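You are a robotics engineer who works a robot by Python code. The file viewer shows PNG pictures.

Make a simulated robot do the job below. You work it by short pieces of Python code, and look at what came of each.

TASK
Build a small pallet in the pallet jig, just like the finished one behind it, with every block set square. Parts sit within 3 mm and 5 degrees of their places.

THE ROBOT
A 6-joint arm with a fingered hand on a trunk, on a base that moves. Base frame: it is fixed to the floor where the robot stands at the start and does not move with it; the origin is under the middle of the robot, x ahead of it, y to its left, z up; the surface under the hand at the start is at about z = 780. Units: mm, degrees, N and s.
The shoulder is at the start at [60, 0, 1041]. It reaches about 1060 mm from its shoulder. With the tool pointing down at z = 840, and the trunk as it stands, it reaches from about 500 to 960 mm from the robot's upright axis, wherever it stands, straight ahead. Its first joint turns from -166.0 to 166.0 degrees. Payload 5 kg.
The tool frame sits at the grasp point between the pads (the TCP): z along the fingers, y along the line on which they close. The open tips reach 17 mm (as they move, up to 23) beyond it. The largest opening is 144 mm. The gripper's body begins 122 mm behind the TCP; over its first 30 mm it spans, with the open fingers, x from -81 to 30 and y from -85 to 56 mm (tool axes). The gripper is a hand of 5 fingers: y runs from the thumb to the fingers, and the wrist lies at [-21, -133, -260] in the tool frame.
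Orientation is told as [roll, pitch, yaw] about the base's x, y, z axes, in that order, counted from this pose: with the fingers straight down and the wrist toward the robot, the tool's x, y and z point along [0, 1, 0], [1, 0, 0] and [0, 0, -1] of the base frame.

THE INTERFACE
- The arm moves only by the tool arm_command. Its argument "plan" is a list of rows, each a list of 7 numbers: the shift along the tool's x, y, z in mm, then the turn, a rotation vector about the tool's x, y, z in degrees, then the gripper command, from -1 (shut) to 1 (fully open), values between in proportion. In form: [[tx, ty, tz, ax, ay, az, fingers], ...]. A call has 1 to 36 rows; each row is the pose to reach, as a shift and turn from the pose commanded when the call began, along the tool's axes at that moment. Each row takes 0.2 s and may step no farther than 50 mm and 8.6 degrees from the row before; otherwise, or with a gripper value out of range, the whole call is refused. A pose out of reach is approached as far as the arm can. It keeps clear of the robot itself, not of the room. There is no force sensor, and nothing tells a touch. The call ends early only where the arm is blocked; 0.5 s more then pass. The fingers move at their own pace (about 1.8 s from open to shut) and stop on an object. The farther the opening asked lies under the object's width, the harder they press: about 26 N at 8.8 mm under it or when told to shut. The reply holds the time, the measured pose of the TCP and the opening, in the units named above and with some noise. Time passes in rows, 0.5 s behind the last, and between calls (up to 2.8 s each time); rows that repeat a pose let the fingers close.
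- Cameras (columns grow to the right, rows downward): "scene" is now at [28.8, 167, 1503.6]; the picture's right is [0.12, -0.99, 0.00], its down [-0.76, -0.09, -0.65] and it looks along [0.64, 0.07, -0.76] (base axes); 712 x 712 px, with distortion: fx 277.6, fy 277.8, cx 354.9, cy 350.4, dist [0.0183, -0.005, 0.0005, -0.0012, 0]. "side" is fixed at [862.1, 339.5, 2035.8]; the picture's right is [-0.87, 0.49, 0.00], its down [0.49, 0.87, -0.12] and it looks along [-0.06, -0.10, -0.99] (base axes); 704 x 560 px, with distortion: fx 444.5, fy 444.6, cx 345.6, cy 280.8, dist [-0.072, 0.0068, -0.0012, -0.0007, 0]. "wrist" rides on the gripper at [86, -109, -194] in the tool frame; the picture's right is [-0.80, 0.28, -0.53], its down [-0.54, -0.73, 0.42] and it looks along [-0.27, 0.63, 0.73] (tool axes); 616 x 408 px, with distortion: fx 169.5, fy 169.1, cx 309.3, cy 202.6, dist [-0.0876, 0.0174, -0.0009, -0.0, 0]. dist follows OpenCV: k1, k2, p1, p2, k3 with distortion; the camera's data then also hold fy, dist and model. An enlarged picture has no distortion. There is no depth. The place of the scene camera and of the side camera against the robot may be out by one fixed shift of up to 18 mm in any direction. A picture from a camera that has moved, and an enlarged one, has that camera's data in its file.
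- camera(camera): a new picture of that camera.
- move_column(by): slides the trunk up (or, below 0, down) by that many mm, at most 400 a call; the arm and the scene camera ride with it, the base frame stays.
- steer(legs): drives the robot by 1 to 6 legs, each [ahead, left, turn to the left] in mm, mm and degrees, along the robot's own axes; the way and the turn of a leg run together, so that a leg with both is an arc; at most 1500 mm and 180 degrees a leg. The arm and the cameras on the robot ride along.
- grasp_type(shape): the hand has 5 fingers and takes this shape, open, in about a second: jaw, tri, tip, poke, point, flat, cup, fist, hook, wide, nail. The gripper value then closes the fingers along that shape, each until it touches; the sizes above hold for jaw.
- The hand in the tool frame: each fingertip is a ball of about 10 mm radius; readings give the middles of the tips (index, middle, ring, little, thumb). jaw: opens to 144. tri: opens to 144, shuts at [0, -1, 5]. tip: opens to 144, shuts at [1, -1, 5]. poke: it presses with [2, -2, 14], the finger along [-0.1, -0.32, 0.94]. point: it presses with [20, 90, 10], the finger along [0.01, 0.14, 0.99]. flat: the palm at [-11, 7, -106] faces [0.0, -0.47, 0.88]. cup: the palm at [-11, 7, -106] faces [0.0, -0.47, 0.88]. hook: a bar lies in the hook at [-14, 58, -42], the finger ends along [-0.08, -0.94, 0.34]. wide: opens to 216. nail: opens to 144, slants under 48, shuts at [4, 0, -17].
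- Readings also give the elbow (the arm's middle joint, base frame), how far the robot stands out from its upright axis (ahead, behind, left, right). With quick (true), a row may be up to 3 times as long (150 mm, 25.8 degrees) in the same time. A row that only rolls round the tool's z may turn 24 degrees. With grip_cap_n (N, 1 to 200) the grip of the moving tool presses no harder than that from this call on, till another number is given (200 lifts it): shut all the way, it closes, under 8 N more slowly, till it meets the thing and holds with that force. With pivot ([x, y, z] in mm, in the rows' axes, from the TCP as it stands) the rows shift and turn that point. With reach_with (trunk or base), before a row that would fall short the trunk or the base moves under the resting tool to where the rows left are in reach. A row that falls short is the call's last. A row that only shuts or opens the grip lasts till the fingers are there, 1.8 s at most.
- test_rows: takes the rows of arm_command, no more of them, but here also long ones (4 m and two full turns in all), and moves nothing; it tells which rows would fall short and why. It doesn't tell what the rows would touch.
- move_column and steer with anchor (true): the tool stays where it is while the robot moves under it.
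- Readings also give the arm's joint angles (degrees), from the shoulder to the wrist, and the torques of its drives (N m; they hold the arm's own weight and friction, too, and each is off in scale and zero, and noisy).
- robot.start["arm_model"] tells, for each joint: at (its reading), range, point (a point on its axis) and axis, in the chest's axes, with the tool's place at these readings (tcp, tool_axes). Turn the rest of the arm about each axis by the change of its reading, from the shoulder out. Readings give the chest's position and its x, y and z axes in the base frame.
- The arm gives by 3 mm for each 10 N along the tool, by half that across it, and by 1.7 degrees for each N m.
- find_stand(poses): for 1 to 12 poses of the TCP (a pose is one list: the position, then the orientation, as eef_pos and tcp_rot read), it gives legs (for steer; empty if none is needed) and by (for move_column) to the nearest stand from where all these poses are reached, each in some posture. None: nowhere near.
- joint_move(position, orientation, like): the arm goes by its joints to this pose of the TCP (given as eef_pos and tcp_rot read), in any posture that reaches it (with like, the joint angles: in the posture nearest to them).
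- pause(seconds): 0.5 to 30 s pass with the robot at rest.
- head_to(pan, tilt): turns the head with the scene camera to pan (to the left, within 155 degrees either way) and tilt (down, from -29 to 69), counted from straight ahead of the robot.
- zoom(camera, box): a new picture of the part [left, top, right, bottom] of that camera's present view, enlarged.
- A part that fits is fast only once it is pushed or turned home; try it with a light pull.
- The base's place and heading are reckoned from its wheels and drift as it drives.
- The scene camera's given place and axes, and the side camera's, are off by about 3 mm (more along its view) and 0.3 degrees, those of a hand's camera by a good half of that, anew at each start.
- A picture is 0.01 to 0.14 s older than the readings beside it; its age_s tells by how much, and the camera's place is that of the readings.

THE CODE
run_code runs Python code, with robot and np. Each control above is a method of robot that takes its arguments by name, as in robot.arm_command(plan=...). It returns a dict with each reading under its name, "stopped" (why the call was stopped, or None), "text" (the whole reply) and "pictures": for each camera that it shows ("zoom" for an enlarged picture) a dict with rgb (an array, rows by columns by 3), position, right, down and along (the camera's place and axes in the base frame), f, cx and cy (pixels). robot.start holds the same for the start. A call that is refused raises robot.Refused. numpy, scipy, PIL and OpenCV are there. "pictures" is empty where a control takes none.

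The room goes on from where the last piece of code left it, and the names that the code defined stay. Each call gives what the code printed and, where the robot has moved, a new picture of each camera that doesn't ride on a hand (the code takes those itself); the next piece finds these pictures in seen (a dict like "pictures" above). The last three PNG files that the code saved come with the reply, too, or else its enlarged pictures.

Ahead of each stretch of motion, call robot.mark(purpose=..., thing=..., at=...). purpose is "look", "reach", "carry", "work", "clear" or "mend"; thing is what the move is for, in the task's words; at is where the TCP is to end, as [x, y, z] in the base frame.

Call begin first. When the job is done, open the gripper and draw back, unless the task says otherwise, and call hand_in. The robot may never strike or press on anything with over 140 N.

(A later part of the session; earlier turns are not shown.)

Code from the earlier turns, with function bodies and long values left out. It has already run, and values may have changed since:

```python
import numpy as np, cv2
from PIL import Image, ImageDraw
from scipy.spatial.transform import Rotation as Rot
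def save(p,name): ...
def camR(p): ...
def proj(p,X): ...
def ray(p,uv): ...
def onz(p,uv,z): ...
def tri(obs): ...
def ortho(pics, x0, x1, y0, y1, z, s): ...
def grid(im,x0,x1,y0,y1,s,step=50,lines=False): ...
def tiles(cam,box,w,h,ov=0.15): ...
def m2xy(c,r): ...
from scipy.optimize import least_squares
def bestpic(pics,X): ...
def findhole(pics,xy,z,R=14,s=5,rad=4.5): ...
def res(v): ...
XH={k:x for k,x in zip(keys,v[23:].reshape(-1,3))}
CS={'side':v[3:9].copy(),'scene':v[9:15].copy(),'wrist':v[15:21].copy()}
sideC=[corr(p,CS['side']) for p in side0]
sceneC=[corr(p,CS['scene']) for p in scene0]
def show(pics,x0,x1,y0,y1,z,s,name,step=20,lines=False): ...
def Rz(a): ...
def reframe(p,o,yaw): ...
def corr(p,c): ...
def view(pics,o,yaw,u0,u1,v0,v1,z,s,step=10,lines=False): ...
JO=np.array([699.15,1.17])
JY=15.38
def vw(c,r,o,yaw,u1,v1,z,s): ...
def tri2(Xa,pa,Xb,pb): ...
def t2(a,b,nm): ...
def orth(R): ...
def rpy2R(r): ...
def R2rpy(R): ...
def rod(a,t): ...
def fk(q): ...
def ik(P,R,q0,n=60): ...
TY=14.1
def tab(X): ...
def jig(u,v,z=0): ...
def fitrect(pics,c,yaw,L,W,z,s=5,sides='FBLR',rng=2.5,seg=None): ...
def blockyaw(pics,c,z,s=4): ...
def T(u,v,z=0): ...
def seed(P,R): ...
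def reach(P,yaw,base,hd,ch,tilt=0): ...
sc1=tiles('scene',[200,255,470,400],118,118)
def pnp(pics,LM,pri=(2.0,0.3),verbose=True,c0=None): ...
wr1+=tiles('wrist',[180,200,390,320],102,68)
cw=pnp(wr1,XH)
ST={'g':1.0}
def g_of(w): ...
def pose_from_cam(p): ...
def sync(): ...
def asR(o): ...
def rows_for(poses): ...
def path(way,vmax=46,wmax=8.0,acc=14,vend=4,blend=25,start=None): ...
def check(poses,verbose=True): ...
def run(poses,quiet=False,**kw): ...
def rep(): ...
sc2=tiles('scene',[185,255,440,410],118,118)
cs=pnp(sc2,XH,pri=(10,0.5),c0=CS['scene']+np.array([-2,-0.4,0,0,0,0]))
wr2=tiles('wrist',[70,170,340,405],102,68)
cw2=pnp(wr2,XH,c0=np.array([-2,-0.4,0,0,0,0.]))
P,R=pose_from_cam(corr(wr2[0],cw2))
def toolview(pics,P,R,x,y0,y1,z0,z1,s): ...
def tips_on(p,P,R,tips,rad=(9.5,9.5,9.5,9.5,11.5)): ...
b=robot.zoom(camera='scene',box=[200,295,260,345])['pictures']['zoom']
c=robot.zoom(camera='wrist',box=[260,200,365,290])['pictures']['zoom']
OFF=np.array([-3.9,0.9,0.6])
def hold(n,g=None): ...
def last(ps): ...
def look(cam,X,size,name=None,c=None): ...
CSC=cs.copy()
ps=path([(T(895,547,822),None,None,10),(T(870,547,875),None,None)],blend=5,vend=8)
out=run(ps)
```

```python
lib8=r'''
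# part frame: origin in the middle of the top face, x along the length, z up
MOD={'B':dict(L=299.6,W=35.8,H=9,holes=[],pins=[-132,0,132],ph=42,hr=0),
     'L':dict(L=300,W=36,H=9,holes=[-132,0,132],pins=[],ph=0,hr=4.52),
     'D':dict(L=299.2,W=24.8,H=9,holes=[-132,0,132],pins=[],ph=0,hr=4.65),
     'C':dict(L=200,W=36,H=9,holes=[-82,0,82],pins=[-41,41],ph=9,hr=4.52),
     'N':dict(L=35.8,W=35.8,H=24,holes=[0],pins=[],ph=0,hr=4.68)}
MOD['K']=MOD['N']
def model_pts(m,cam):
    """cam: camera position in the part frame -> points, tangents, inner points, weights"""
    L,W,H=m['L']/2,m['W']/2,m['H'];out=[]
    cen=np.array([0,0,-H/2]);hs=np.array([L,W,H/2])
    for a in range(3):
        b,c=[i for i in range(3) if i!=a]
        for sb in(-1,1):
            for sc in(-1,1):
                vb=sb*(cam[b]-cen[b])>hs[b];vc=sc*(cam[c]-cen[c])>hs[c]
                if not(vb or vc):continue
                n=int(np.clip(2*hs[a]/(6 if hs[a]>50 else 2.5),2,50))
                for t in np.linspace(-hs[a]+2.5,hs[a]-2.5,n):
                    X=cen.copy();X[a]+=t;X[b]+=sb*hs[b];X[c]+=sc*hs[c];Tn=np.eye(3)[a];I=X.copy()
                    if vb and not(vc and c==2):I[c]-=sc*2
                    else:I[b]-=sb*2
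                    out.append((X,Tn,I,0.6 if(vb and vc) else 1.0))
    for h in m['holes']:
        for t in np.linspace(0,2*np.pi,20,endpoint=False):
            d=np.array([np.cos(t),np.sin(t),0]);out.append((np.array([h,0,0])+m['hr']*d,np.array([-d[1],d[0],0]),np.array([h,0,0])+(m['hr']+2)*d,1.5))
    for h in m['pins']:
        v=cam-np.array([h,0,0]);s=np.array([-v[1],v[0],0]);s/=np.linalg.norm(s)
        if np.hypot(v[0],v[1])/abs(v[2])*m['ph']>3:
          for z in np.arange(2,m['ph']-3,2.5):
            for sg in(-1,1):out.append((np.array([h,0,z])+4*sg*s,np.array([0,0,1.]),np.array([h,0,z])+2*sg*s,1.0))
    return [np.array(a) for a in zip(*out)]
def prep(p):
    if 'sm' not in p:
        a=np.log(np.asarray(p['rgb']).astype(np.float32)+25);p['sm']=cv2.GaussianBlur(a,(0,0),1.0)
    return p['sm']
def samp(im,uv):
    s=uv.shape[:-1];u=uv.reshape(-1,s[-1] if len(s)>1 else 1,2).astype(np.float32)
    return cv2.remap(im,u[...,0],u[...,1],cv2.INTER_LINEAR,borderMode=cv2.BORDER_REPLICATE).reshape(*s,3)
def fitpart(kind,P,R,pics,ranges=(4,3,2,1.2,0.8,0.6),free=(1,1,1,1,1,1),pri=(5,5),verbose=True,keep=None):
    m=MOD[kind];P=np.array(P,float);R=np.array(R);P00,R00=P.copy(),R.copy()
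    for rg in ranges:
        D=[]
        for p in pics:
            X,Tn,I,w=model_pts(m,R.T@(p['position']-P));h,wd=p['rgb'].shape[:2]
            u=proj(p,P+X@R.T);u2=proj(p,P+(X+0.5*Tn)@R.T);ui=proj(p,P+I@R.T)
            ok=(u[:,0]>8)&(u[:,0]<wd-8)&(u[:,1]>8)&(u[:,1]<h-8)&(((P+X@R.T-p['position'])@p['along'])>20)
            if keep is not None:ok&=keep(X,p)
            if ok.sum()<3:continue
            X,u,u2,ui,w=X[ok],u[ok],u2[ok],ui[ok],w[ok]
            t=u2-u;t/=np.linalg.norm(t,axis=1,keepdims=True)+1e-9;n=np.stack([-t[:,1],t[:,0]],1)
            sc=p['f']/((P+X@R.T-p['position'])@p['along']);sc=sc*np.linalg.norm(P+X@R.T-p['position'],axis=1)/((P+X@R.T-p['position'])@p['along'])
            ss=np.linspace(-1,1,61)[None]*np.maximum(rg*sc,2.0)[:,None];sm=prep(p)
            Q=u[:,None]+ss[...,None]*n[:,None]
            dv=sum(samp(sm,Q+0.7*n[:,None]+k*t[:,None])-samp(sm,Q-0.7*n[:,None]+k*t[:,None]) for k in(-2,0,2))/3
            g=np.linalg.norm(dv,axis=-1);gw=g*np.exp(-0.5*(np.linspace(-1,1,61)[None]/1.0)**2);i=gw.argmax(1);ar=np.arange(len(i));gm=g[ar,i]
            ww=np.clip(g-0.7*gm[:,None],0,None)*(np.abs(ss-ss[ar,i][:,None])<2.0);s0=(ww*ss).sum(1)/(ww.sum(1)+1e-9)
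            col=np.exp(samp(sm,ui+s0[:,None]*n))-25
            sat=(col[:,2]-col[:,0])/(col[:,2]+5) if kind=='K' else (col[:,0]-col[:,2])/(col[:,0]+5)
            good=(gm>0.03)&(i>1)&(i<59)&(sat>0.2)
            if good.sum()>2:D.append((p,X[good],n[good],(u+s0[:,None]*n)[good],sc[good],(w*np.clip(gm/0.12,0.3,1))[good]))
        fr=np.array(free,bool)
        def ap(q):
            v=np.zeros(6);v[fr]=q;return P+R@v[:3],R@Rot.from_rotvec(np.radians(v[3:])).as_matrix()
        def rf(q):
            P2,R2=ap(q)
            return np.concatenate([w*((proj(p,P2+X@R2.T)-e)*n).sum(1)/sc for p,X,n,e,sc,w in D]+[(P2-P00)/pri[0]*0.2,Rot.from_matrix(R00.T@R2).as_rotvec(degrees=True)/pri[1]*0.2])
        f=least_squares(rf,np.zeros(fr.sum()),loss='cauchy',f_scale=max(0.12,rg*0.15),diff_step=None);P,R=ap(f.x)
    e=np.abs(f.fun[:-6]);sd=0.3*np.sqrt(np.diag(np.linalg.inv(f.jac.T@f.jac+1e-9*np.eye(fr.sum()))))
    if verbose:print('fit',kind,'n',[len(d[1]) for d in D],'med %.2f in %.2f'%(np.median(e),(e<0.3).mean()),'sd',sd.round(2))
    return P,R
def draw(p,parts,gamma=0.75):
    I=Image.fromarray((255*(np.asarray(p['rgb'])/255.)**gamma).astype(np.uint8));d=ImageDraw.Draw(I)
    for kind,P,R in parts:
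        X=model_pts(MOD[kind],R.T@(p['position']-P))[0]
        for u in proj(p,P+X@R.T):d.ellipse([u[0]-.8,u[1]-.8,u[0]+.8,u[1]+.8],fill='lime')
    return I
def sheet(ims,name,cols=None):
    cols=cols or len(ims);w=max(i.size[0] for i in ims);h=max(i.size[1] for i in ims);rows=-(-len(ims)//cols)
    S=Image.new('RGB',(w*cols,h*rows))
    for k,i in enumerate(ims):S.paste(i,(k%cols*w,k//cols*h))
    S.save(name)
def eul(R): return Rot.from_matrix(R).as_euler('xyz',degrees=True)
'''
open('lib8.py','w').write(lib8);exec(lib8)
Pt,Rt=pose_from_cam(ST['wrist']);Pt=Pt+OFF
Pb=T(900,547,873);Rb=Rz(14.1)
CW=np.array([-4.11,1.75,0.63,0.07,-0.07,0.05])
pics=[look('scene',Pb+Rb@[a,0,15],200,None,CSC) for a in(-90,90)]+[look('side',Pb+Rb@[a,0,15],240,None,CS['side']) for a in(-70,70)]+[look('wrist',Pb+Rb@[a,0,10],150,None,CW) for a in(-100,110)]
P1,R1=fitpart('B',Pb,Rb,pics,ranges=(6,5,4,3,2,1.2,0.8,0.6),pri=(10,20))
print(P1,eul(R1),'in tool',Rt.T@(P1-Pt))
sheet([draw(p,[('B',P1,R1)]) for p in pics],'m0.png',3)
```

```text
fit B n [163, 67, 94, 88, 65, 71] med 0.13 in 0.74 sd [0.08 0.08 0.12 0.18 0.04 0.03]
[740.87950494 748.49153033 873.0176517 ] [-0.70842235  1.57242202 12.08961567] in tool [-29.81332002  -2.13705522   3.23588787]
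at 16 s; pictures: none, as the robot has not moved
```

View /workdir/runs/start0/m0.png

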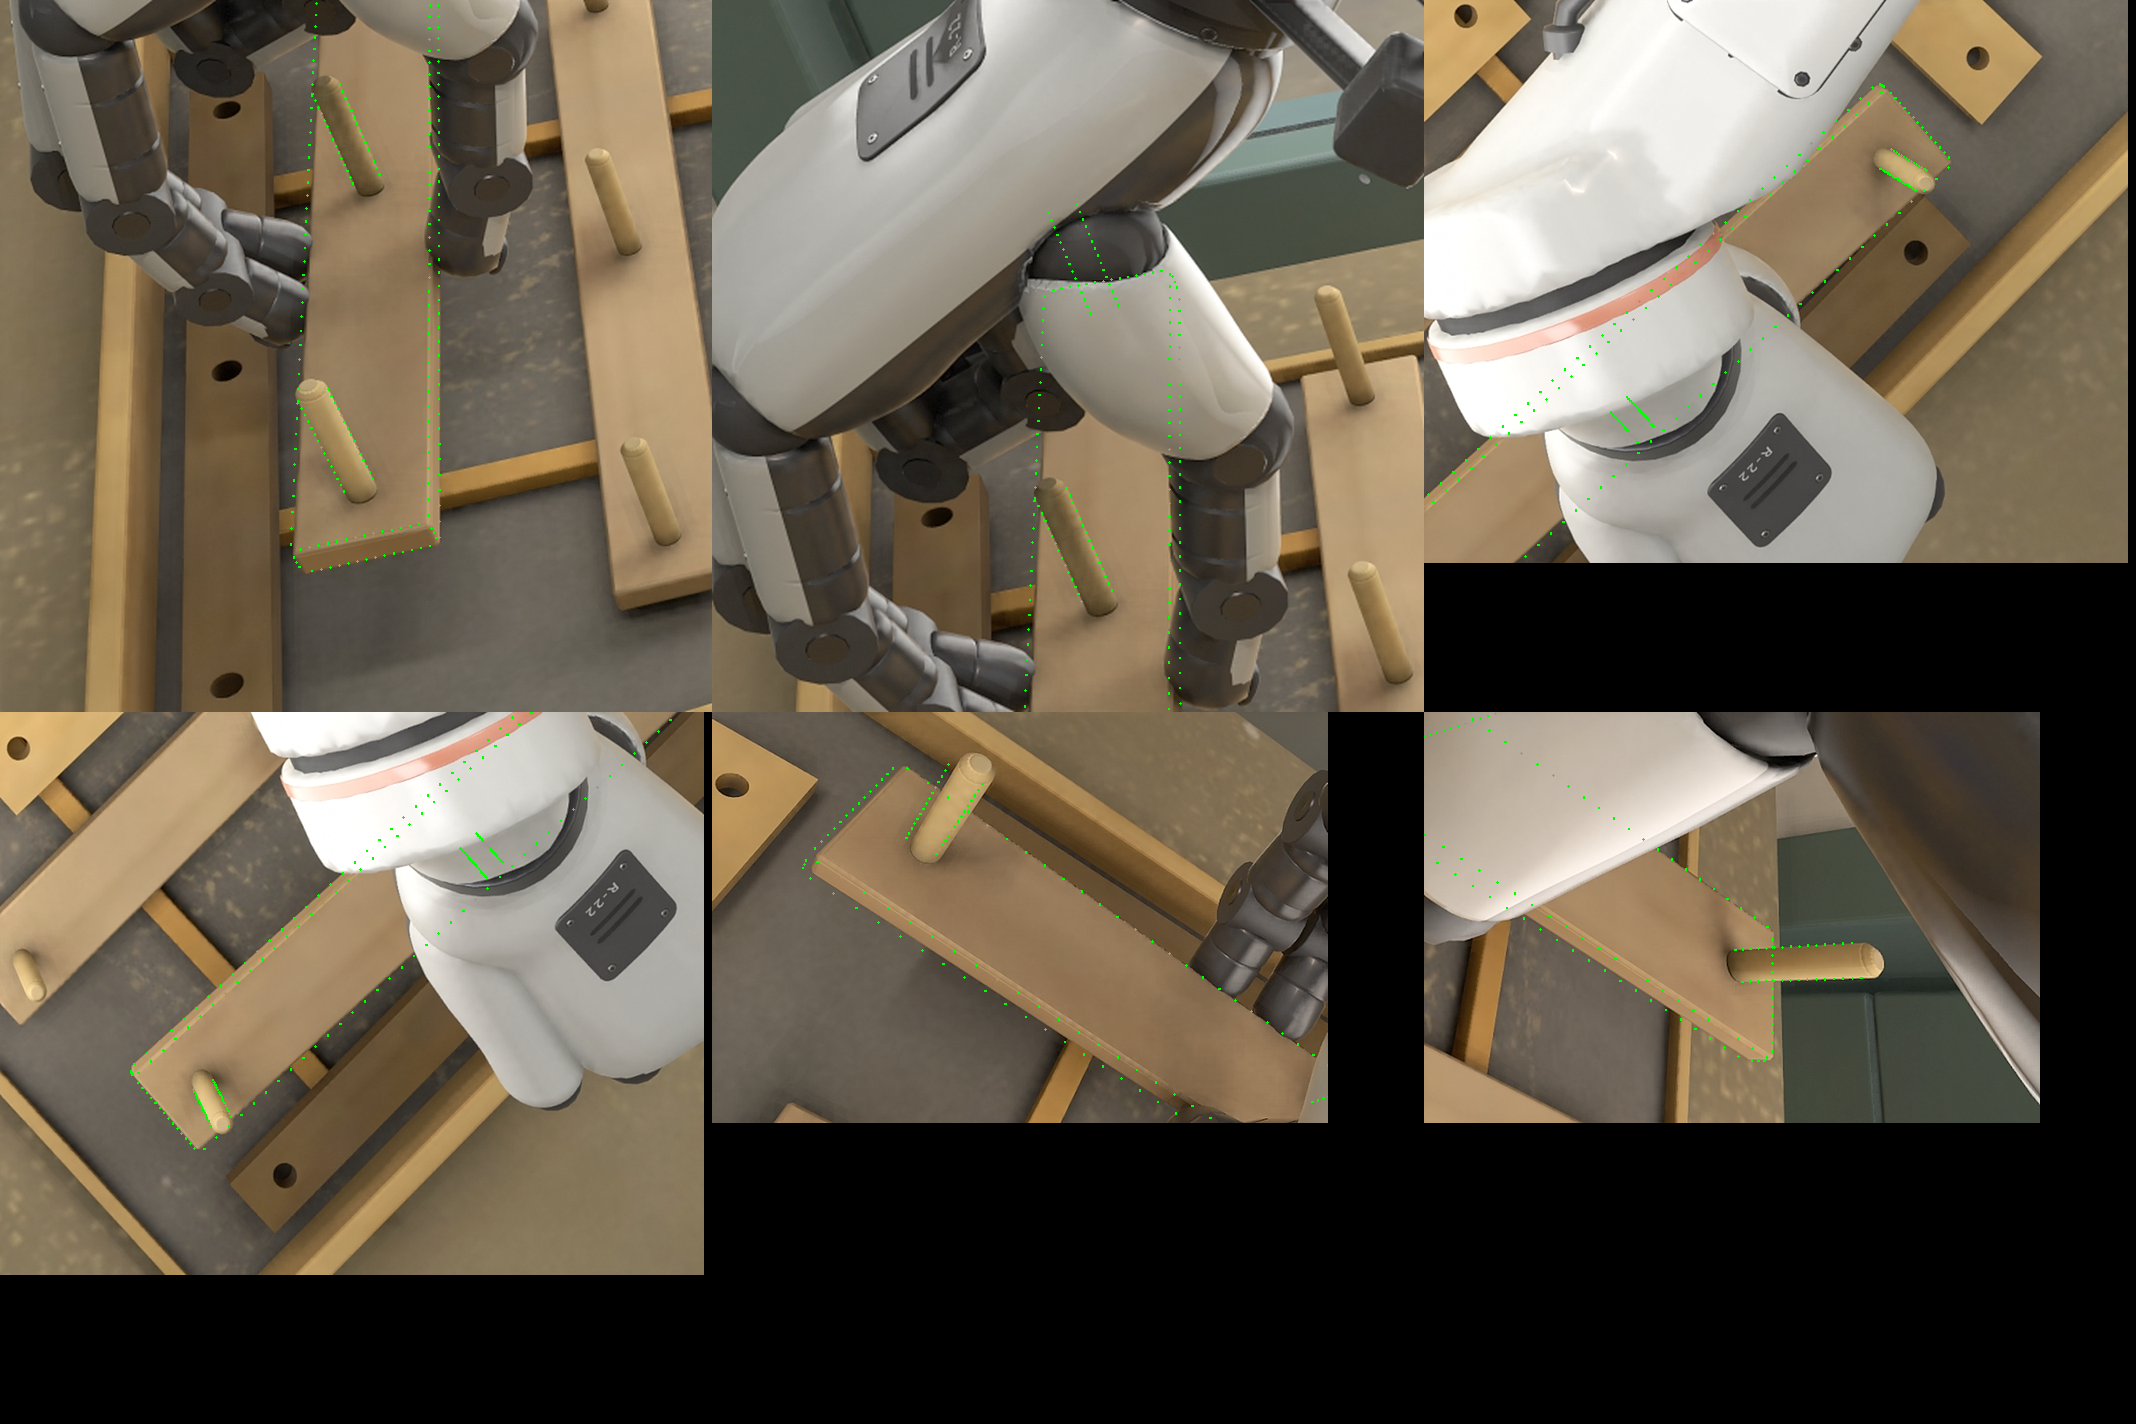

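```python
wr3=tiles('wrist',[70,170,340,405],102,68)
cw3=pnp(wr3,XH,c0=np.array([-2,-0.4,0,0,0,0.]))
print(ST['r']['eef_pos'],pose_from_cam(wr3[0])[0],ST['r']['tcp_rot'])
sc3=tiles('scene',[185,255,440,410],118,118)
cs3=pnp(sc3,XH,pri=(10,0.5),c0=CSC)
print(sc2[0]['position'],sc3[0]['position'],sc1[0]['position'],sc2[0]['along'],sc3[0]['along'])
P1,R1=fitpart('B',P1,R1,pics[:4],ranges=(2,1.2,0.8,0.6),pri=(10,20));print(P1,eul(R1))
for c in(cw3,):
    pw=[corr(p,c) for p in wr3]+[look('wrist',Pb+Rb@[110,0,10],150,None,c)]
    P2,R2=fitpart('B',P1,R1,pw,ranges=(3,2,1.2,0.8,0.6),pri=(10,20));print(P2,eul(R2))
# per-hole residuals in the hand camera
for k,X in XH.items():
    h=findhole([corr(p,cw3) for p in wr3],X[:2],X[2],R=11)
    if h and h['rms']<0.2 and h['score']>0.4:print(k,(h['X']-X).round(2)[:2],round(h['r'],2),end='; ')
save(ST['wrist'],'m0.png')
```

```text
pnp n 8 [-4.79  0.89 -0.37 -0.01 -0.05  0.14] rms px 0.33
[713.8, 741.8, 875.1] [715.35527018 742.28692235 875.5716284 ] [-0.1, -0.3, 104.5]
pnp n 18 [ 5.67 -2.82 -1.69  0.05 -0.26  0.12] rms px 2.42
[  73.   417.6 1462.2] [  73.   417.6 1462.2] [  71.2  416.6 1462.3] [ 0.6664 -0.0493 -0.7439] [ 0.6664 -0.0494 -0.7439]
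fit B n [176, 64, 100, 103] med 0.18 in 0.69 sd [0.08 0.15 0.39 0.25 0.15 0.06]
[740.84227499 749.12062387 870.13259112] [-2.30647107  2.46047191 12.47149626]
fit B n [64, 71, 29, 67] med 0.06 in 0.91 sd [0.05 0.2  0.3  0.37 0.12 0.08]
[740.6987996  748.96297035 871.56897286] [-4.39021721  0.91961802 11.69980787]
('C1', 0) [-0.02  0.05] 4.58; ('C1', 1) [0.15 0.  ] 4.58; ('C1', 2) [-0.01  0.01] 4.57; ('D2', 1) [-0.07  0.02] 4.68; ('D2', 2) [-0.04 -0.05] 4.66; ('C3', 0) [-0.22  0.07] 4.53; ('C3', 1) [ 0.1  -0.01] 4.55; ('N5', 0) [0.03 0.05] 4.69;
at 16 s; pictures: m0.png
```

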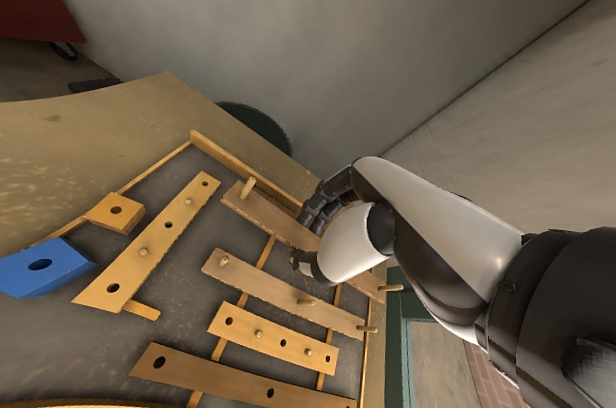

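```python
lib9=r'''
def occl(Xw,cam,parts,skip=None):
    hid=np.zeros(len(Xw),bool)
    for j,(kind,P,R) in enumerate(parts):
        m=MOD[kind];boxes=[] if j==skip else [(np.array([0,0,-m['H']/2]),np.array([m['L']/2,m['W']/2,m['H']/2]))]
        if kind=='J':continue
        boxes+=[(np.array([h,0,m['ph']/2]),np.array([4,4,m['ph']/2])) for h in m['pins']] if j!=skip else []
        o=(Xw-P)@R;d=(cam-Xw)@R;d/=np.linalg.norm(d,axis=1,keepdims=True);d[np.abs(d)<1e-9]=1e-9
        for c,h in boxes:
            h=h+0.7;t1=(c-h-o)/d;t2=(c+h-o)/d;tn=np.minimum(t1,t2).max(1);tf=np.maximum(t1,t2).min(1)
            hid|=(tf>tn)&(tf>2.5)
    return hid
def edges(kind,P,R,p,rg,parts=(),j=None):
    m=MOD[kind];X,Tn,I,w=model_pts(m,R.T@(p['position']-P));h,wd=p['rgb'].shape[:2]
    if kind=='J':k=X[:,2]>-0.1;X,Tn,I,w=X[k],Tn[k],I[k],w[k]
    if kind=='B':w=np.where(X[:,2]>0.5,1.3,0.5*w)
    Xw=P+X@R.T;u=proj(p,Xw);dep=(Xw-p['position'])@p['along']
    ok=(u[:,0]>8)&(u[:,0]<wd-8)&(u[:,1]>8)&(u[:,1]<h-8)&(dep>20)
    if len(parts):ok&=~occl(Xw,p['position'],parts,j)
    if ok.sum()<3:return None
    X,Tn,I,u,w,Xw,dep=X[ok],Tn[ok],I[ok],u[ok],w[ok],Xw[ok],dep[ok]
    u2=proj(p,P+(X+0.5*Tn)@R.T);ui=proj(p,P+I@R.T)
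    t=u2-u;t/=np.linalg.norm(t,axis=1,keepdims=True)+1e-9;n=np.stack([-t[:,1],t[:,0]],1)
    sc=p['f']/dep
    li=np.linspace(-1,1,41)[None];ss=li*np.maximum(rg*sc,2.0)[:,None];sm=prep(p);Q=u[:,None]+ss[...,None]*n[:,None]
    dv=sum(samp(sm,Q+0.7*n[:,None]+k*t[:,None])-samp(sm,Q-0.7*n[:,None]+k*t[:,None]) for k in(-2,0,2))/3
    g=np.linalg.norm(dv,axis=-1);i=(g*np.exp(-0.5*li**2)).argmax(1);ar=np.arange(len(i));gm=g[ar,i]
    ww=np.clip(g-0.7*gm[:,None],0,None)*(np.abs(ss-ss[ar,i][:,None])<2.0);s0=(ww*ss).sum(1)/(ww.sum(1)+1e-9)
    col=np.exp(samp(sm,ui+s0[:,None]*n))-25
    sat=(col[:,2]-col[:,0])/(col[:,2]+5) if kind=='K' else (col[:,0]-col[:,2])/(col[:,0]+5)
    good=(gm>0.03)&(i>1)&(i<39)&(sat>(0.3 if kind in'KNJ' else 0.2))
    if good.sum()<3:return None
    return X[good],n[good],(u+s0[:,None]*n)[good],sc[good],(w*np.clip(gm/0.12,0.3,1))[good]
def fitall(parts,free,pics,cams=('scene','wrist'),ranges=(3,2,1.2,0.8,0.6),pri=(5,5),cpri=(1.2,0.12),verbose=True,use=None):
    """parts: list of (kind,P,R); free: {index: mask of 6}; pics: {cam:[pictures]}. returns parts, pics"""
    parts=[(k,np.array(P,float),np.array(R)) for k,P,R in parts];p00=list(parts);cams=[c for c in cams if pics.get(c)]
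    for c in pics:
        for p in pics[c]:prep(p)
    C={c:np.zeros(6) for c in pics};fi=list(free);sl={};n0=0
    for j in fi:sl[j]=slice(n0,n0+sum(free[j]));n0+=sum(free[j])
    for c in cams:sl[c]=slice(n0,n0+6);n0+=6
    for rg in ranges:
        D=[]
        for c in pics:
            for p in pics[c]:
                pc=corr(p,C[c])
                for j,(k,P,R) in enumerate(parts):
                    if use is not None and j not in use and j not in free:continue
                    if c not in cams and j not in free:continue
                    e=edges(k,P,R,pc,rg if j in free else min(rg,2.5),parts,j)
                    if e:D.append((c,p,j,*e))
        def ap(q):
            o=list(parts)
            for j in fi:
                v=np.zeros(6);v[np.array(free[j],bool)]=q[sl[j]];k,P,R=parts[j];o[j]=(k,P+R@v[:3],R@Rot.from_rotvec(np.radians(v[3:])).as_matrix())
            return o,{c:(C[c]+q[sl[c]] if c in cams else C[c]) for c in pics}
        def rf(q):
            o,C2=ap(q);r=[];cc={}
            for c in pics:
                if pics[c]:
                    Rc=Rot.from_rotvec(np.radians(C2[c][3:])).as_matrix();cc[c]=(pics[c][0]['position']+C2[c][:3],camR(pics[c][0])@Rc.T)
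            for c,p,j,X,n,e,sc,w in D:
                y=(o[j][1]+X@o[j][2].T-cc[c][0])@cc[c][1].T;uv=y[:,:2]/y[:,2:]*p['f']+[p['cx'],p['cy']]
                r.append(w*((uv-e)*n).sum(1)/sc)
            for j in fi:r+=[(o[j][1]-p00[j][1])/pri[0]*0.3,Rot.from_matrix(p00[j][2].T@o[j][2]).as_rotvec(degrees=True)/pri[1]*0.3]
            for c in cams:r+=[C2[c][:3]/cpri[0]*0.3,C2[c][3:]/cpri[1]*0.3]
            return np.concatenate(r)
        npri=6*(len(fi)+len(cams));q=np.zeros(n0);fs=max(0.12,rg*0.15)
        for it in range(2):
            r0=rf(q);J=np.stack([(rf(q+0.01*np.eye(n0)[i])-r0)/0.01 for i in range(n0)],1);dq=np.zeros(n0)
            for k in range(15):
                r=r0+J@dq;w=1/(1+(r/fs)**2);w[-npri:]=1;H=J.T@(J*w[:,None])+1e-9*np.eye(n0);dq=-np.linalg.solve(H,J.T@(w*r0))
            q=q+dq
        r=rf(q);parts,C=ap(q)
    if verbose:
        sd=0.3*np.sqrt(np.diag(np.linalg.inv(H)));i=0;st={}
        for d in D:
            n=len(d[3]);a=st.setdefault((d[0],'free' if d[2] in free else 'fix'),[0,0]);a[0]+=n;a[1]+=int((np.abs(r[i:i+n])<0.3).sum());i+=n
        print(' '.join('%s/%s %d/%d'%(k[0],k[1],v[1],v[0]) for k,v in st.items()),'|',' '.join(c+str(C[c].round(2)) for c in cams))
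        if len(fi)<3:print('  sd',[sd[sl[j]].round(2) for j in fi])
    ST['C']=C
    return parts,{c:[corr(p,C[c]) for p in pics[c]] for c in pics}
def inj(P,R=None):
    q=Rz(-JY)@(np.array(P)-[JO[0],JO[1],0])
    return q if R is None else (q,eul(Rz(-JY)@R))
def drawall(p,parts,gamma=0.75):
    I=Image.fromarray((255*(np.asarray(p['rgb'])/255.)**gamma).astype(np.uint8));d=ImageDraw.Draw(I)
    for j,(kind,P,R) in enumerate(parts):
        X=P+model_pts(MOD[kind],R.T@(p['position']-P))[0]@R.T;X=X[~occl(X,p['position'],parts,j)]
        for u in proj(p,X):d.ellipse([u[0]-.8,u[1]-.8,u[0]+.8,u[1]+.8],fill='lime' if j==len(parts)-1 else 'cyan')
    return I
'''
open('lib9.py','w').write(lib9);exec(lib9)
np.set_printoptions(suppress=True,linewidth=200)
print(fitrect(sideC,JO,JY,256,356,816,rng=3), fitrect(sceneC,JO,JY,256,356,816,rng=3))
for z in(814,815,816,817,818):
    print(z,[np.round(np.hstack(fitrect(pp,JO,JY,256,356,z,rng=2,s=3)),2) for pp in(sideC,sceneC)])
```

```text
(array([699.28749141,   1.2628327 ]), np.float64(15.401255671909317), np.float64(258.8191571121568), np.float64(358.56377892197617), 0.0802543181414902) (array([700.97249866,   1.18658304]), np.float64(15.376515957844825), np.float64(258.09582874484056), np.float64(359.026435203496), 0.0742726179747012)
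814 [array([699.05,   0.75,  15.4 , 259.16, 359.08,   0.05]), array([701.45,   2.98,  15.36, 257.43, 354.84,   0.07])]
815 [array([699.15,   0.98,  15.4 , 259.06, 358.84,   0.06]), array([701.57,   1.02,  15.38, 258.02, 359.15,   0.05])]
816 [array([699.27,   1.25,  15.4 , 258.9 , 358.5 ,   0.06]), array([700.88,   1.15,  15.37, 258.17, 359.  ,   0.05])]
817 [array([699.4 ,   1.53,  15.4 , 258.72, 358.23,   0.07]), array([699.95,   1.4 ,  15.37, 257.81, 358.48,   0.06])]
818 [array([699.53,   1.8 ,  15.4 , 258.53, 357.9 ,   0.08]), array([699.  ,   1.63,  15.37, 257.41, 357.97,   0.08])]
at 16 s; pictures: none, as the robot has not moved
```

```python
MOD['J']=dict(L=258.2,W=358.2,H=34,holes=[],pins=[],ph=0,hr=0)
ZJ=817.5
JIG=('J',np.array([699.3,1.35,ZJ]),Rz(JY))
BUILT=[JIG]
def tool_for(Pp,Rp):
    Rt=Rp@ST['hR'].T;return np.array(Pp)-Rt@ST['hP'],Rt
def set_held(kind,Pp,Rp,Pt=None,Rt=None):
    Pt=ST['P'] if Pt is None else Pt;Rt=ST['R'] if Rt is None else Rt
    ST['hk']=kind;ST['hP']=Rt.T@(Pp-Pt);ST['hR']=Rt.T@Rp
def held(): return (ST['hk'],ST['P']+ST['R']@ST['hP'],ST['R']@ST['hR'])
set_held('B',np.array([740.8,748.8,872.3]),Rot.from_euler('xyz',[-1.5,1.3,12.0],degrees=True).as_matrix())
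Pt,Rt=tool_for(jig(82,0,841),Rz(JY-90));print(Pt,R2rpy(Rt))
ps=path([(T(780,380,915),75,None),(Pt+[-15,30,55],Rt,None),(Pt,Rt,None,25)],blend=40)
check(ps);out=run(ps)
def shots(X,R,spec):
    cc={'scene':CSC,'side':CS['side'],'wrist':np.r_[OFF,0,0,0]}
    return {c:[look(c,np.array(X)+R@np.array(o,float),s,None,cc[c]) for o,s in spec[c]] for c in spec}
k,P,R=held()
pics=shots(P,R,{'scene':[([-90,-40,0],260),([90,-40,0],260)],'side':[([-100,-30,0],240),([100,-30,0],240),([0,-140,-20],330)],'wrist':[([-120,0,0],170),([120,0,0],200),([-90,-110,-20],230)]})
sheet([drawall(p,BUILT+[held()]) for c in pics for p in pics[c]],'m0.png',3)
```

```text
[770.04032053  52.79812333 842.99955949] [-1.35409001 -1.45136016 17.48013329]
rows 20 min sv 73 max dq 10.6 err 0.0 q [ 45.  32.  89.  33.  46. -91.]
t 21.5 P [772.3  53.  839.7] rpy [-1.21 -1.75 17.39] | err [ 2.2  0.2 -3.3] [ 0.23 -0.24 -0.08] | w 29.1 [[11.5, 25.2, 5.2], [-11.8, 25.0, 5.9], [-0.2, -26.2, 4.3]]
at 21 s; pictures: scene, side
```

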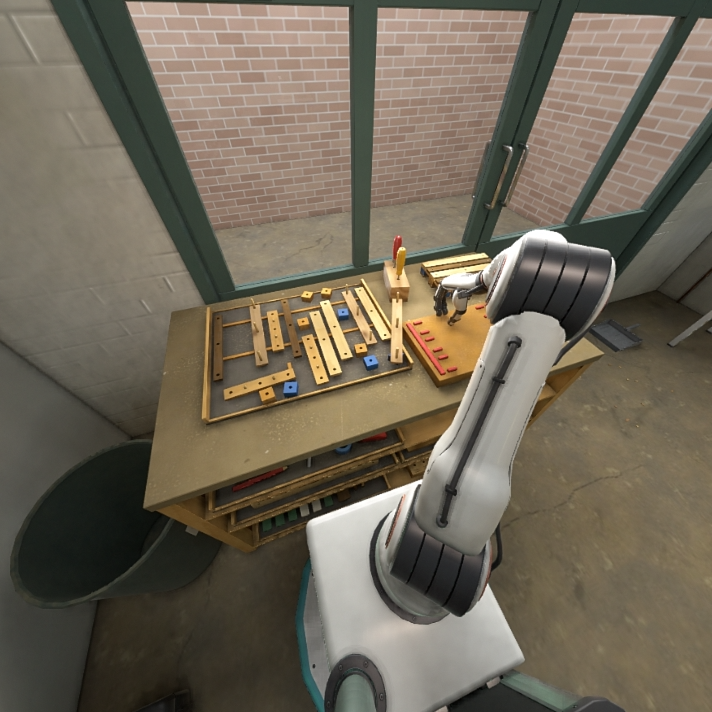

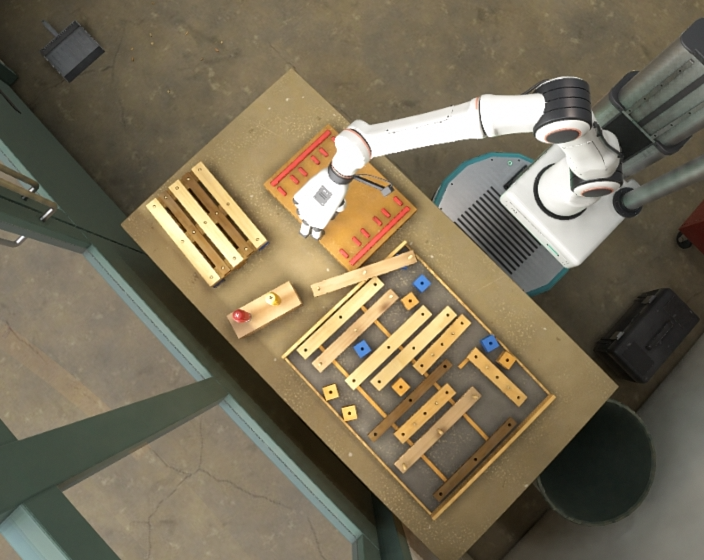

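```python
print(out['text'])
sideN=[corr(p,CS['side']) for p in tiles('side',[275,235,565,525],117,93)]
save(view(sideN,[0,0],TY,620,1120,-120,660,805.2,1.8,50),'m0.png')
look('scene',T(820,40,820),420,'m1.png',CSC)
look('wrist',T(820,40,820),350,'m2.png',np.r_[OFF,0,0,0])
for k,X in XH.items():
    h=findhole(sideN,X[:2],X[2],R=14)
    if h:print(k,(Rz(-TY)@(h['X']-X)).round(1)[:2],end='; ')
```

```text
time_s: 21.5
eef_pos: [775.8, 51.6, 838.5]
tcp_rot: [-1.1, -1.7, 17.5]
gripper_width: 29.1
shape: tri
fingertips: [[11.5, 25.2, 5.2], [-11.8, 25.0, 5.9], [-34.7, -10.5, -78.0], [-52.0, -12.2, -86.5], [-0.2, -26.2, 4.3]]
joint angles: [44.5, 32.4, 0.0, 88.5, 33.4, 46.2, -91.6]
joint torques: [-0.83, -32.79, 1.0, -15.72, 1.61, 0.2, 0.2]
elbow: [325.9, 183.6, 1274.8]
joints allow a turn about the tool's z of: [20.0, -70.0]
trunk travel left (down, up): [-405.0, 185.0]
robot x, y, heading: [77.0, 285.2, 13.8]
stands out: [705.0, 319.0, 319.0, 478.0]
chest position: [76.9, 285.5, 996.5]
chest axes: [[0.9712, 0.2384, -0.001], [-0.2384, 0.9712, 0.0008], [0.0012, -0.0006, 1.0]]
head pan, tilt: [-17.9, 48.0]
('D1', 0) [-0.3  4.9]; ('D1', 1) [-0.4  4.6]; ('D1', 2) [-0.5  4.3]; ('C1', 0) [-0.1 -0. ]; ('C1', 1) [-0.1  0. ]; ('C1', 2) [-0.1  0. ]; ('D2', 0) [-0.1  0.1]; ('D2', 1) [-0.1 -0. ]; ('D2', 2) [ 0.1 -0. ]; ('C2', 0) [0.1 0. ]; ('C2', 1) [ 0.1 -0. ]; ('C2', 2) [ 0.1 -0. ]; ('L1', 0) [0.  0.1]; ('L1', 1) [0.1 0. ]; ('L1', 2) [0.2 0. ]; ('L2', 0) [0.  0.1]; ('L2', 1) [0.1 0. ]; ('L2', 2) [ 0.2 -0. ]; ('L3', 0) [-0.1 -0.1]; ('L3', 1) [0.1 0. ]; ('L3', 2) [ 0.1 -0. ]; ('C3', 0) [-0.1  0.1]; ('C3', 1) [-0.1 -0.1]; ('C3', 2) [-0.1 -0.1]; ('N1', 0) [-0.1  0. ]; ('N2', 0) [-0.1  0. ]; ('N3', 0) [-0.1 -0. ]; ('N4', 0) [ 0.2 -0. ]; ('N5', 0) [-0.1 -0.1]; ('K1', 0) [-0.  -0.1]; ('K2',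 0) [ 0.1 -0.1]; ('K3', 0) [ 1.4 -9. ]; ('K4', 0) [-0.  -0.1];
at 21 s; pictures: m0.png, m1.png, m2.png
```

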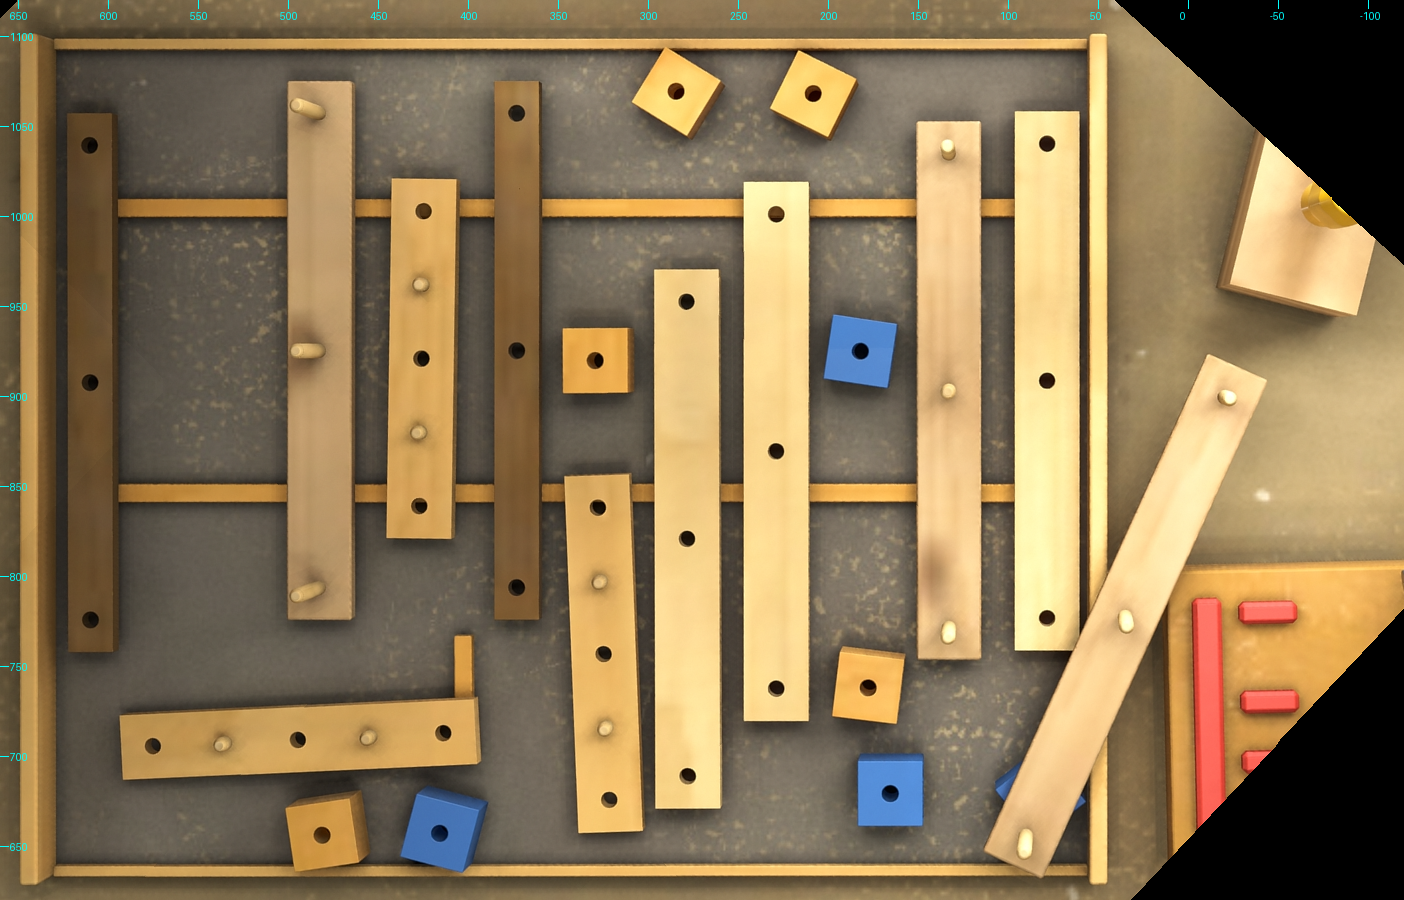

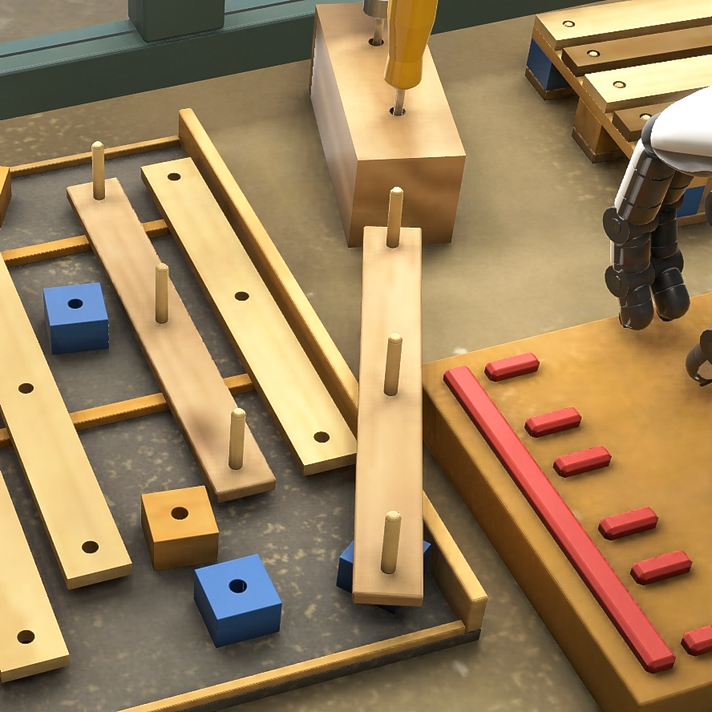

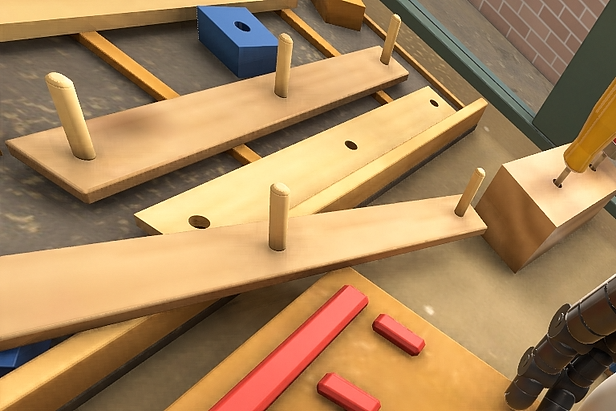

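```python
XH0=dict(XH)
for i in range(3):
    h=findhole(sideN,XH[('D1',i)][:2]+[-1,4.5],805.2);XH[('D1',i)]=h['X']
LM={k:v for k,v in XH.items() if k[0]!='K3'}
sc4=tiles('scene',[185,255,480,410],118,118)
cs4=pnp(sc4,LM,pri=(10,0.5),c0=CSC)
wr4=tiles('wrist',[20,20,340,260],102,68)
cw4=pnp(wr4,LM,c0=np.array([-3,-0.4,0,0,0,0.]))
Pw,Rw=pose_from_cam(corr(wr4[0],cw4));print(Pw,R2rpy(Rw),pose_from_cam(wr4[0])[0])
a=look('scene',Pw+[0,0,10],110,None,cs4);b=look('wrist',Pw,130,None,cw4);c=look('side',Pw+[0,0,10],200,None,CS['side'])
sheet([tips_on(p,Pw,Rw,ST['r']['fingertips'],rad=(10,10,10,10,10)) for p in(a,b,c)],'m0.png');Image.open('m0.png').save('m0.png')
save(np.array(Image.open('m0.png')),'m0.png')
```

```text
pnp n 32 [ 6.15 -4.25 -0.24  0.11 -0.17  0.18] rms px 0.13
pnp n 11 [ 0.52 -0.33  1.05 -0.06  0.06  0.07] rms px 0.18
[776.58699571  51.7211312  840.03781694] [-1.24713306 -1.6781384  17.46792532] [776.18972787  52.07826652 839.07069433]
at 21 s; pictures: none, as the robot has not moved
```

View /workdir/runs/start0/m0.png

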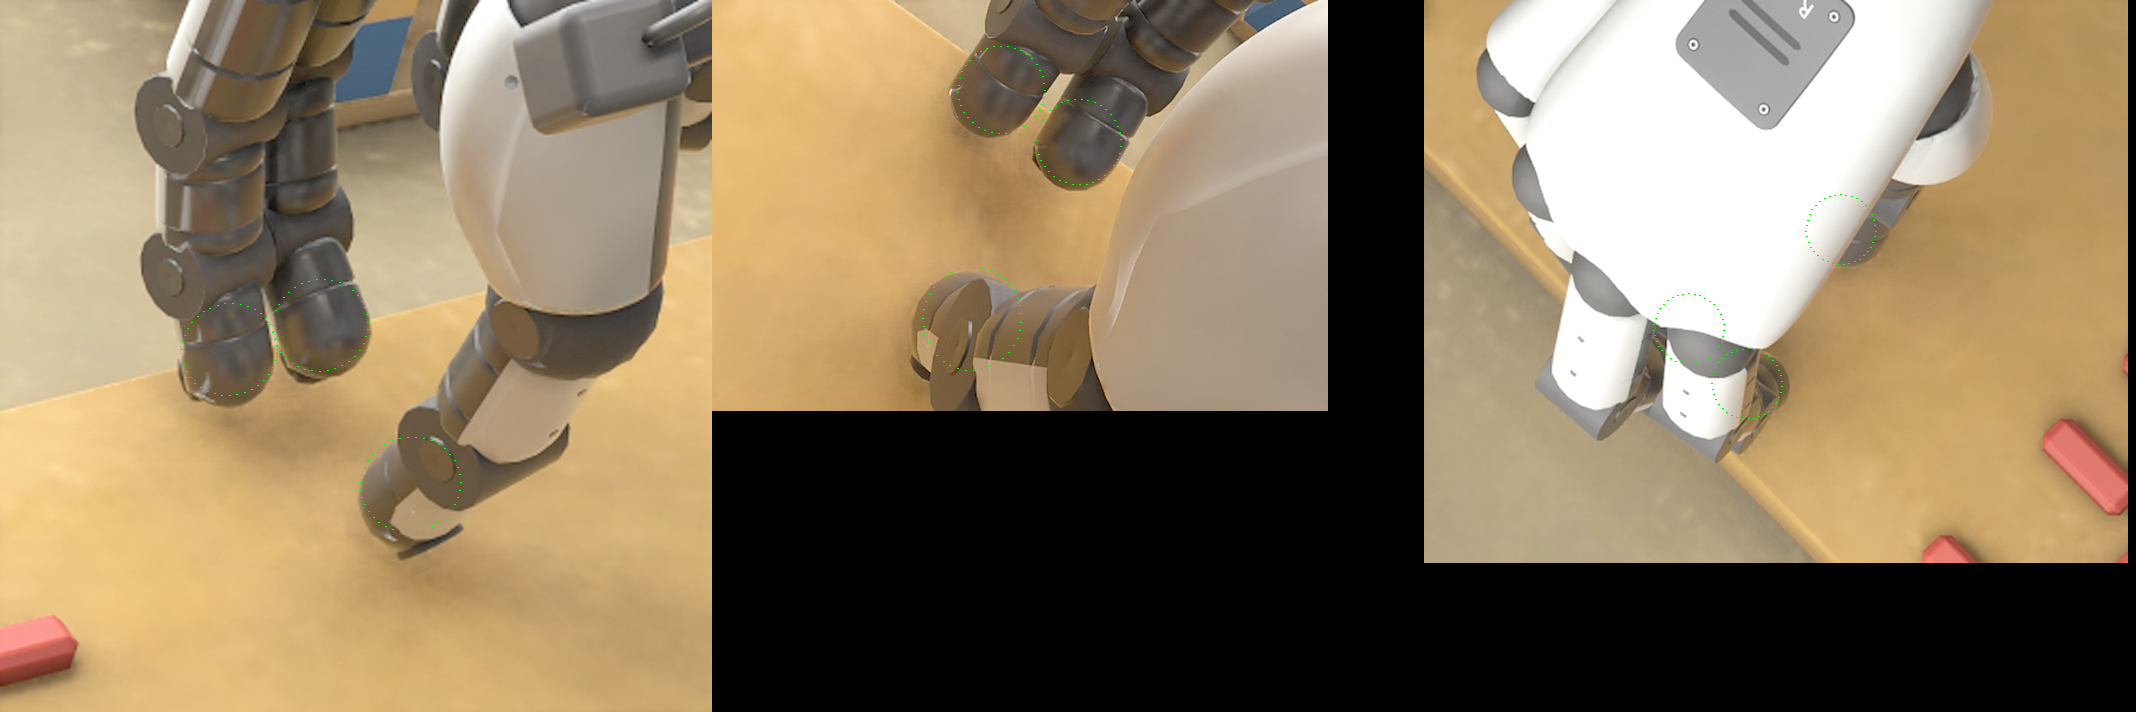

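```python
# hand camera error model: true = reported + D + theta x p + R_tool e
WD=[(wr1[0],cw),(wr2[0],cw2),(wr3[0],cw3),(wr4[0],cw4)]
def fit_w():
    A=[];b=[]
    for p,c in WD:
        P,R=pose_from_cam(p);Pt=pose_from_cam(corr(p,c))[0];d=P-[700,300,850]
        K=np.array([[0,d[2],-d[1]],[-d[2],0,d[0]],[d[1],-d[0],0]])*np.pi/180
        A.append(np.hstack([np.eye(3),K,R]));b.append(Pt-P)
    A.append(np.hstack([np.zeros((6,3)),np.diag([3,3,.5,.3,.3,5])]));b.append(np.zeros(6))
    A=np.vstack(A);b=np.concatenate(b);x=np.linalg.lstsq(A,b,rcond=None)[0];print('model',x.round(2),'res',(A@x-b)[:-6].reshape(-1,3).round(1).tolist());return x
WM=fit_w()
def woff(P,R,mount=True):
    return WM[:3]+np.cross(np.radians(WM[3:6]),P-np.array([700,300,850]))+(R@WM[6:] if mount else 0)
def rep():
    r=ST['r'];p=robot.camera(camera='wrist')['pictures']['wrist'];ST['wrist']=p;P,R=pose_from_cam(p);ST['cw']=np.r_[woff(P,R),0,0,0.05]
    P=P+woff(P,R)-R@np.array([0,1.0,-0.5]);ST['Pm'],ST['Rm']=P,R
    print('t',r['time_s'],'P',P.round(1),'rpy',R2rpy(R).round(2),'| err',(P-ST['P']).round(1),Rot.from_matrix(R@ST['R'].T).as_rotvec(degrees=True).round(2),'| w',r['gripper_width'],[r['fingertips'][i] for i in(0,1,4)])
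    return P,R
def shots(X,R,spec):
    cc={'scene':CSC,'side':CS['side'],'wrist':ST['cw']}
    return {c:[look(c,np.array(X)+R@np.array(o,float),s,None,cc[c]) for o,s in spec[c]] for c in spec}
CSC=cs4.copy()
ST['P']=np.array([775.6,51.4,839.7]);ST['R']=Rot.from_rotvec([0.27,-0.15,0.38],degrees=True).as_matrix()@ST['R'];rep()
Pb=T(775,35,826);Rb=Rz(TY-25)
pics=shots(Pb,Rb,{'scene':[([-90,0,10],220),([90,0,10],220)],'side':[([-80,0,0],240),([80,0,0],240)],'wrist':[([-80,0,0],200),([80,0,0],200)]})
parts,pc=fitall([JIG,('B',Pb,Rb)],{1:(1,1,1,1,1,1)},pics,ranges=(5,4,3,2,1.2,0.8,0.6),cpri=(0.5,0.05))
B1=parts[1];print(tab(B1[1]),B1[1],eul(B1[2]))
sheet([drawall(p,parts) for c in pc for p in pc[c]],'s.png',3)
Image.open('s.png').resize((1424,950)).save('m0.png')
```

```text
model [-2.46 -0.36  0.68 -0.06 -0.03  0.24 -0.33  1.67  0.  ] res [[0.0, -0.4, -0.0], [-0.4, -0.5, -0.6], [0.5, 0.4, 0.6], [-0.1, 0.5, 0.1]]
t 21.5 P [775.5  51.9 839.6] rpy [-1.21 -1.75 17.39] | err [-0.1  0.5 -0.1] [-0.04 -0.09 -0.46] | w 29.1 [[11.5, 25.2, 5.2], [-11.8, 25.0, 5.9], [-0.2, -26.2, 4.3]]
scene/fix 74/76 scene/free 364/371 side/free 229/266 wrist/fix 39/40 wrist/free 192/241 | scene[-0.16  0.11  0.21  0.   -0.02  0.  ] wrist[ 0.18 -0.46 -0.32 -0.02  0.02 -0.  ]
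  sd [array([0.09, 0.05, 0.15, 0.09, 0.06, 0.03])]
[779.94858133  36.48786163] [747.56131156 225.39573872 825.38843293] [ -2.53695548  -1.19782224 -10.1762294 ]
at 21 s; pictures: m0.png
```

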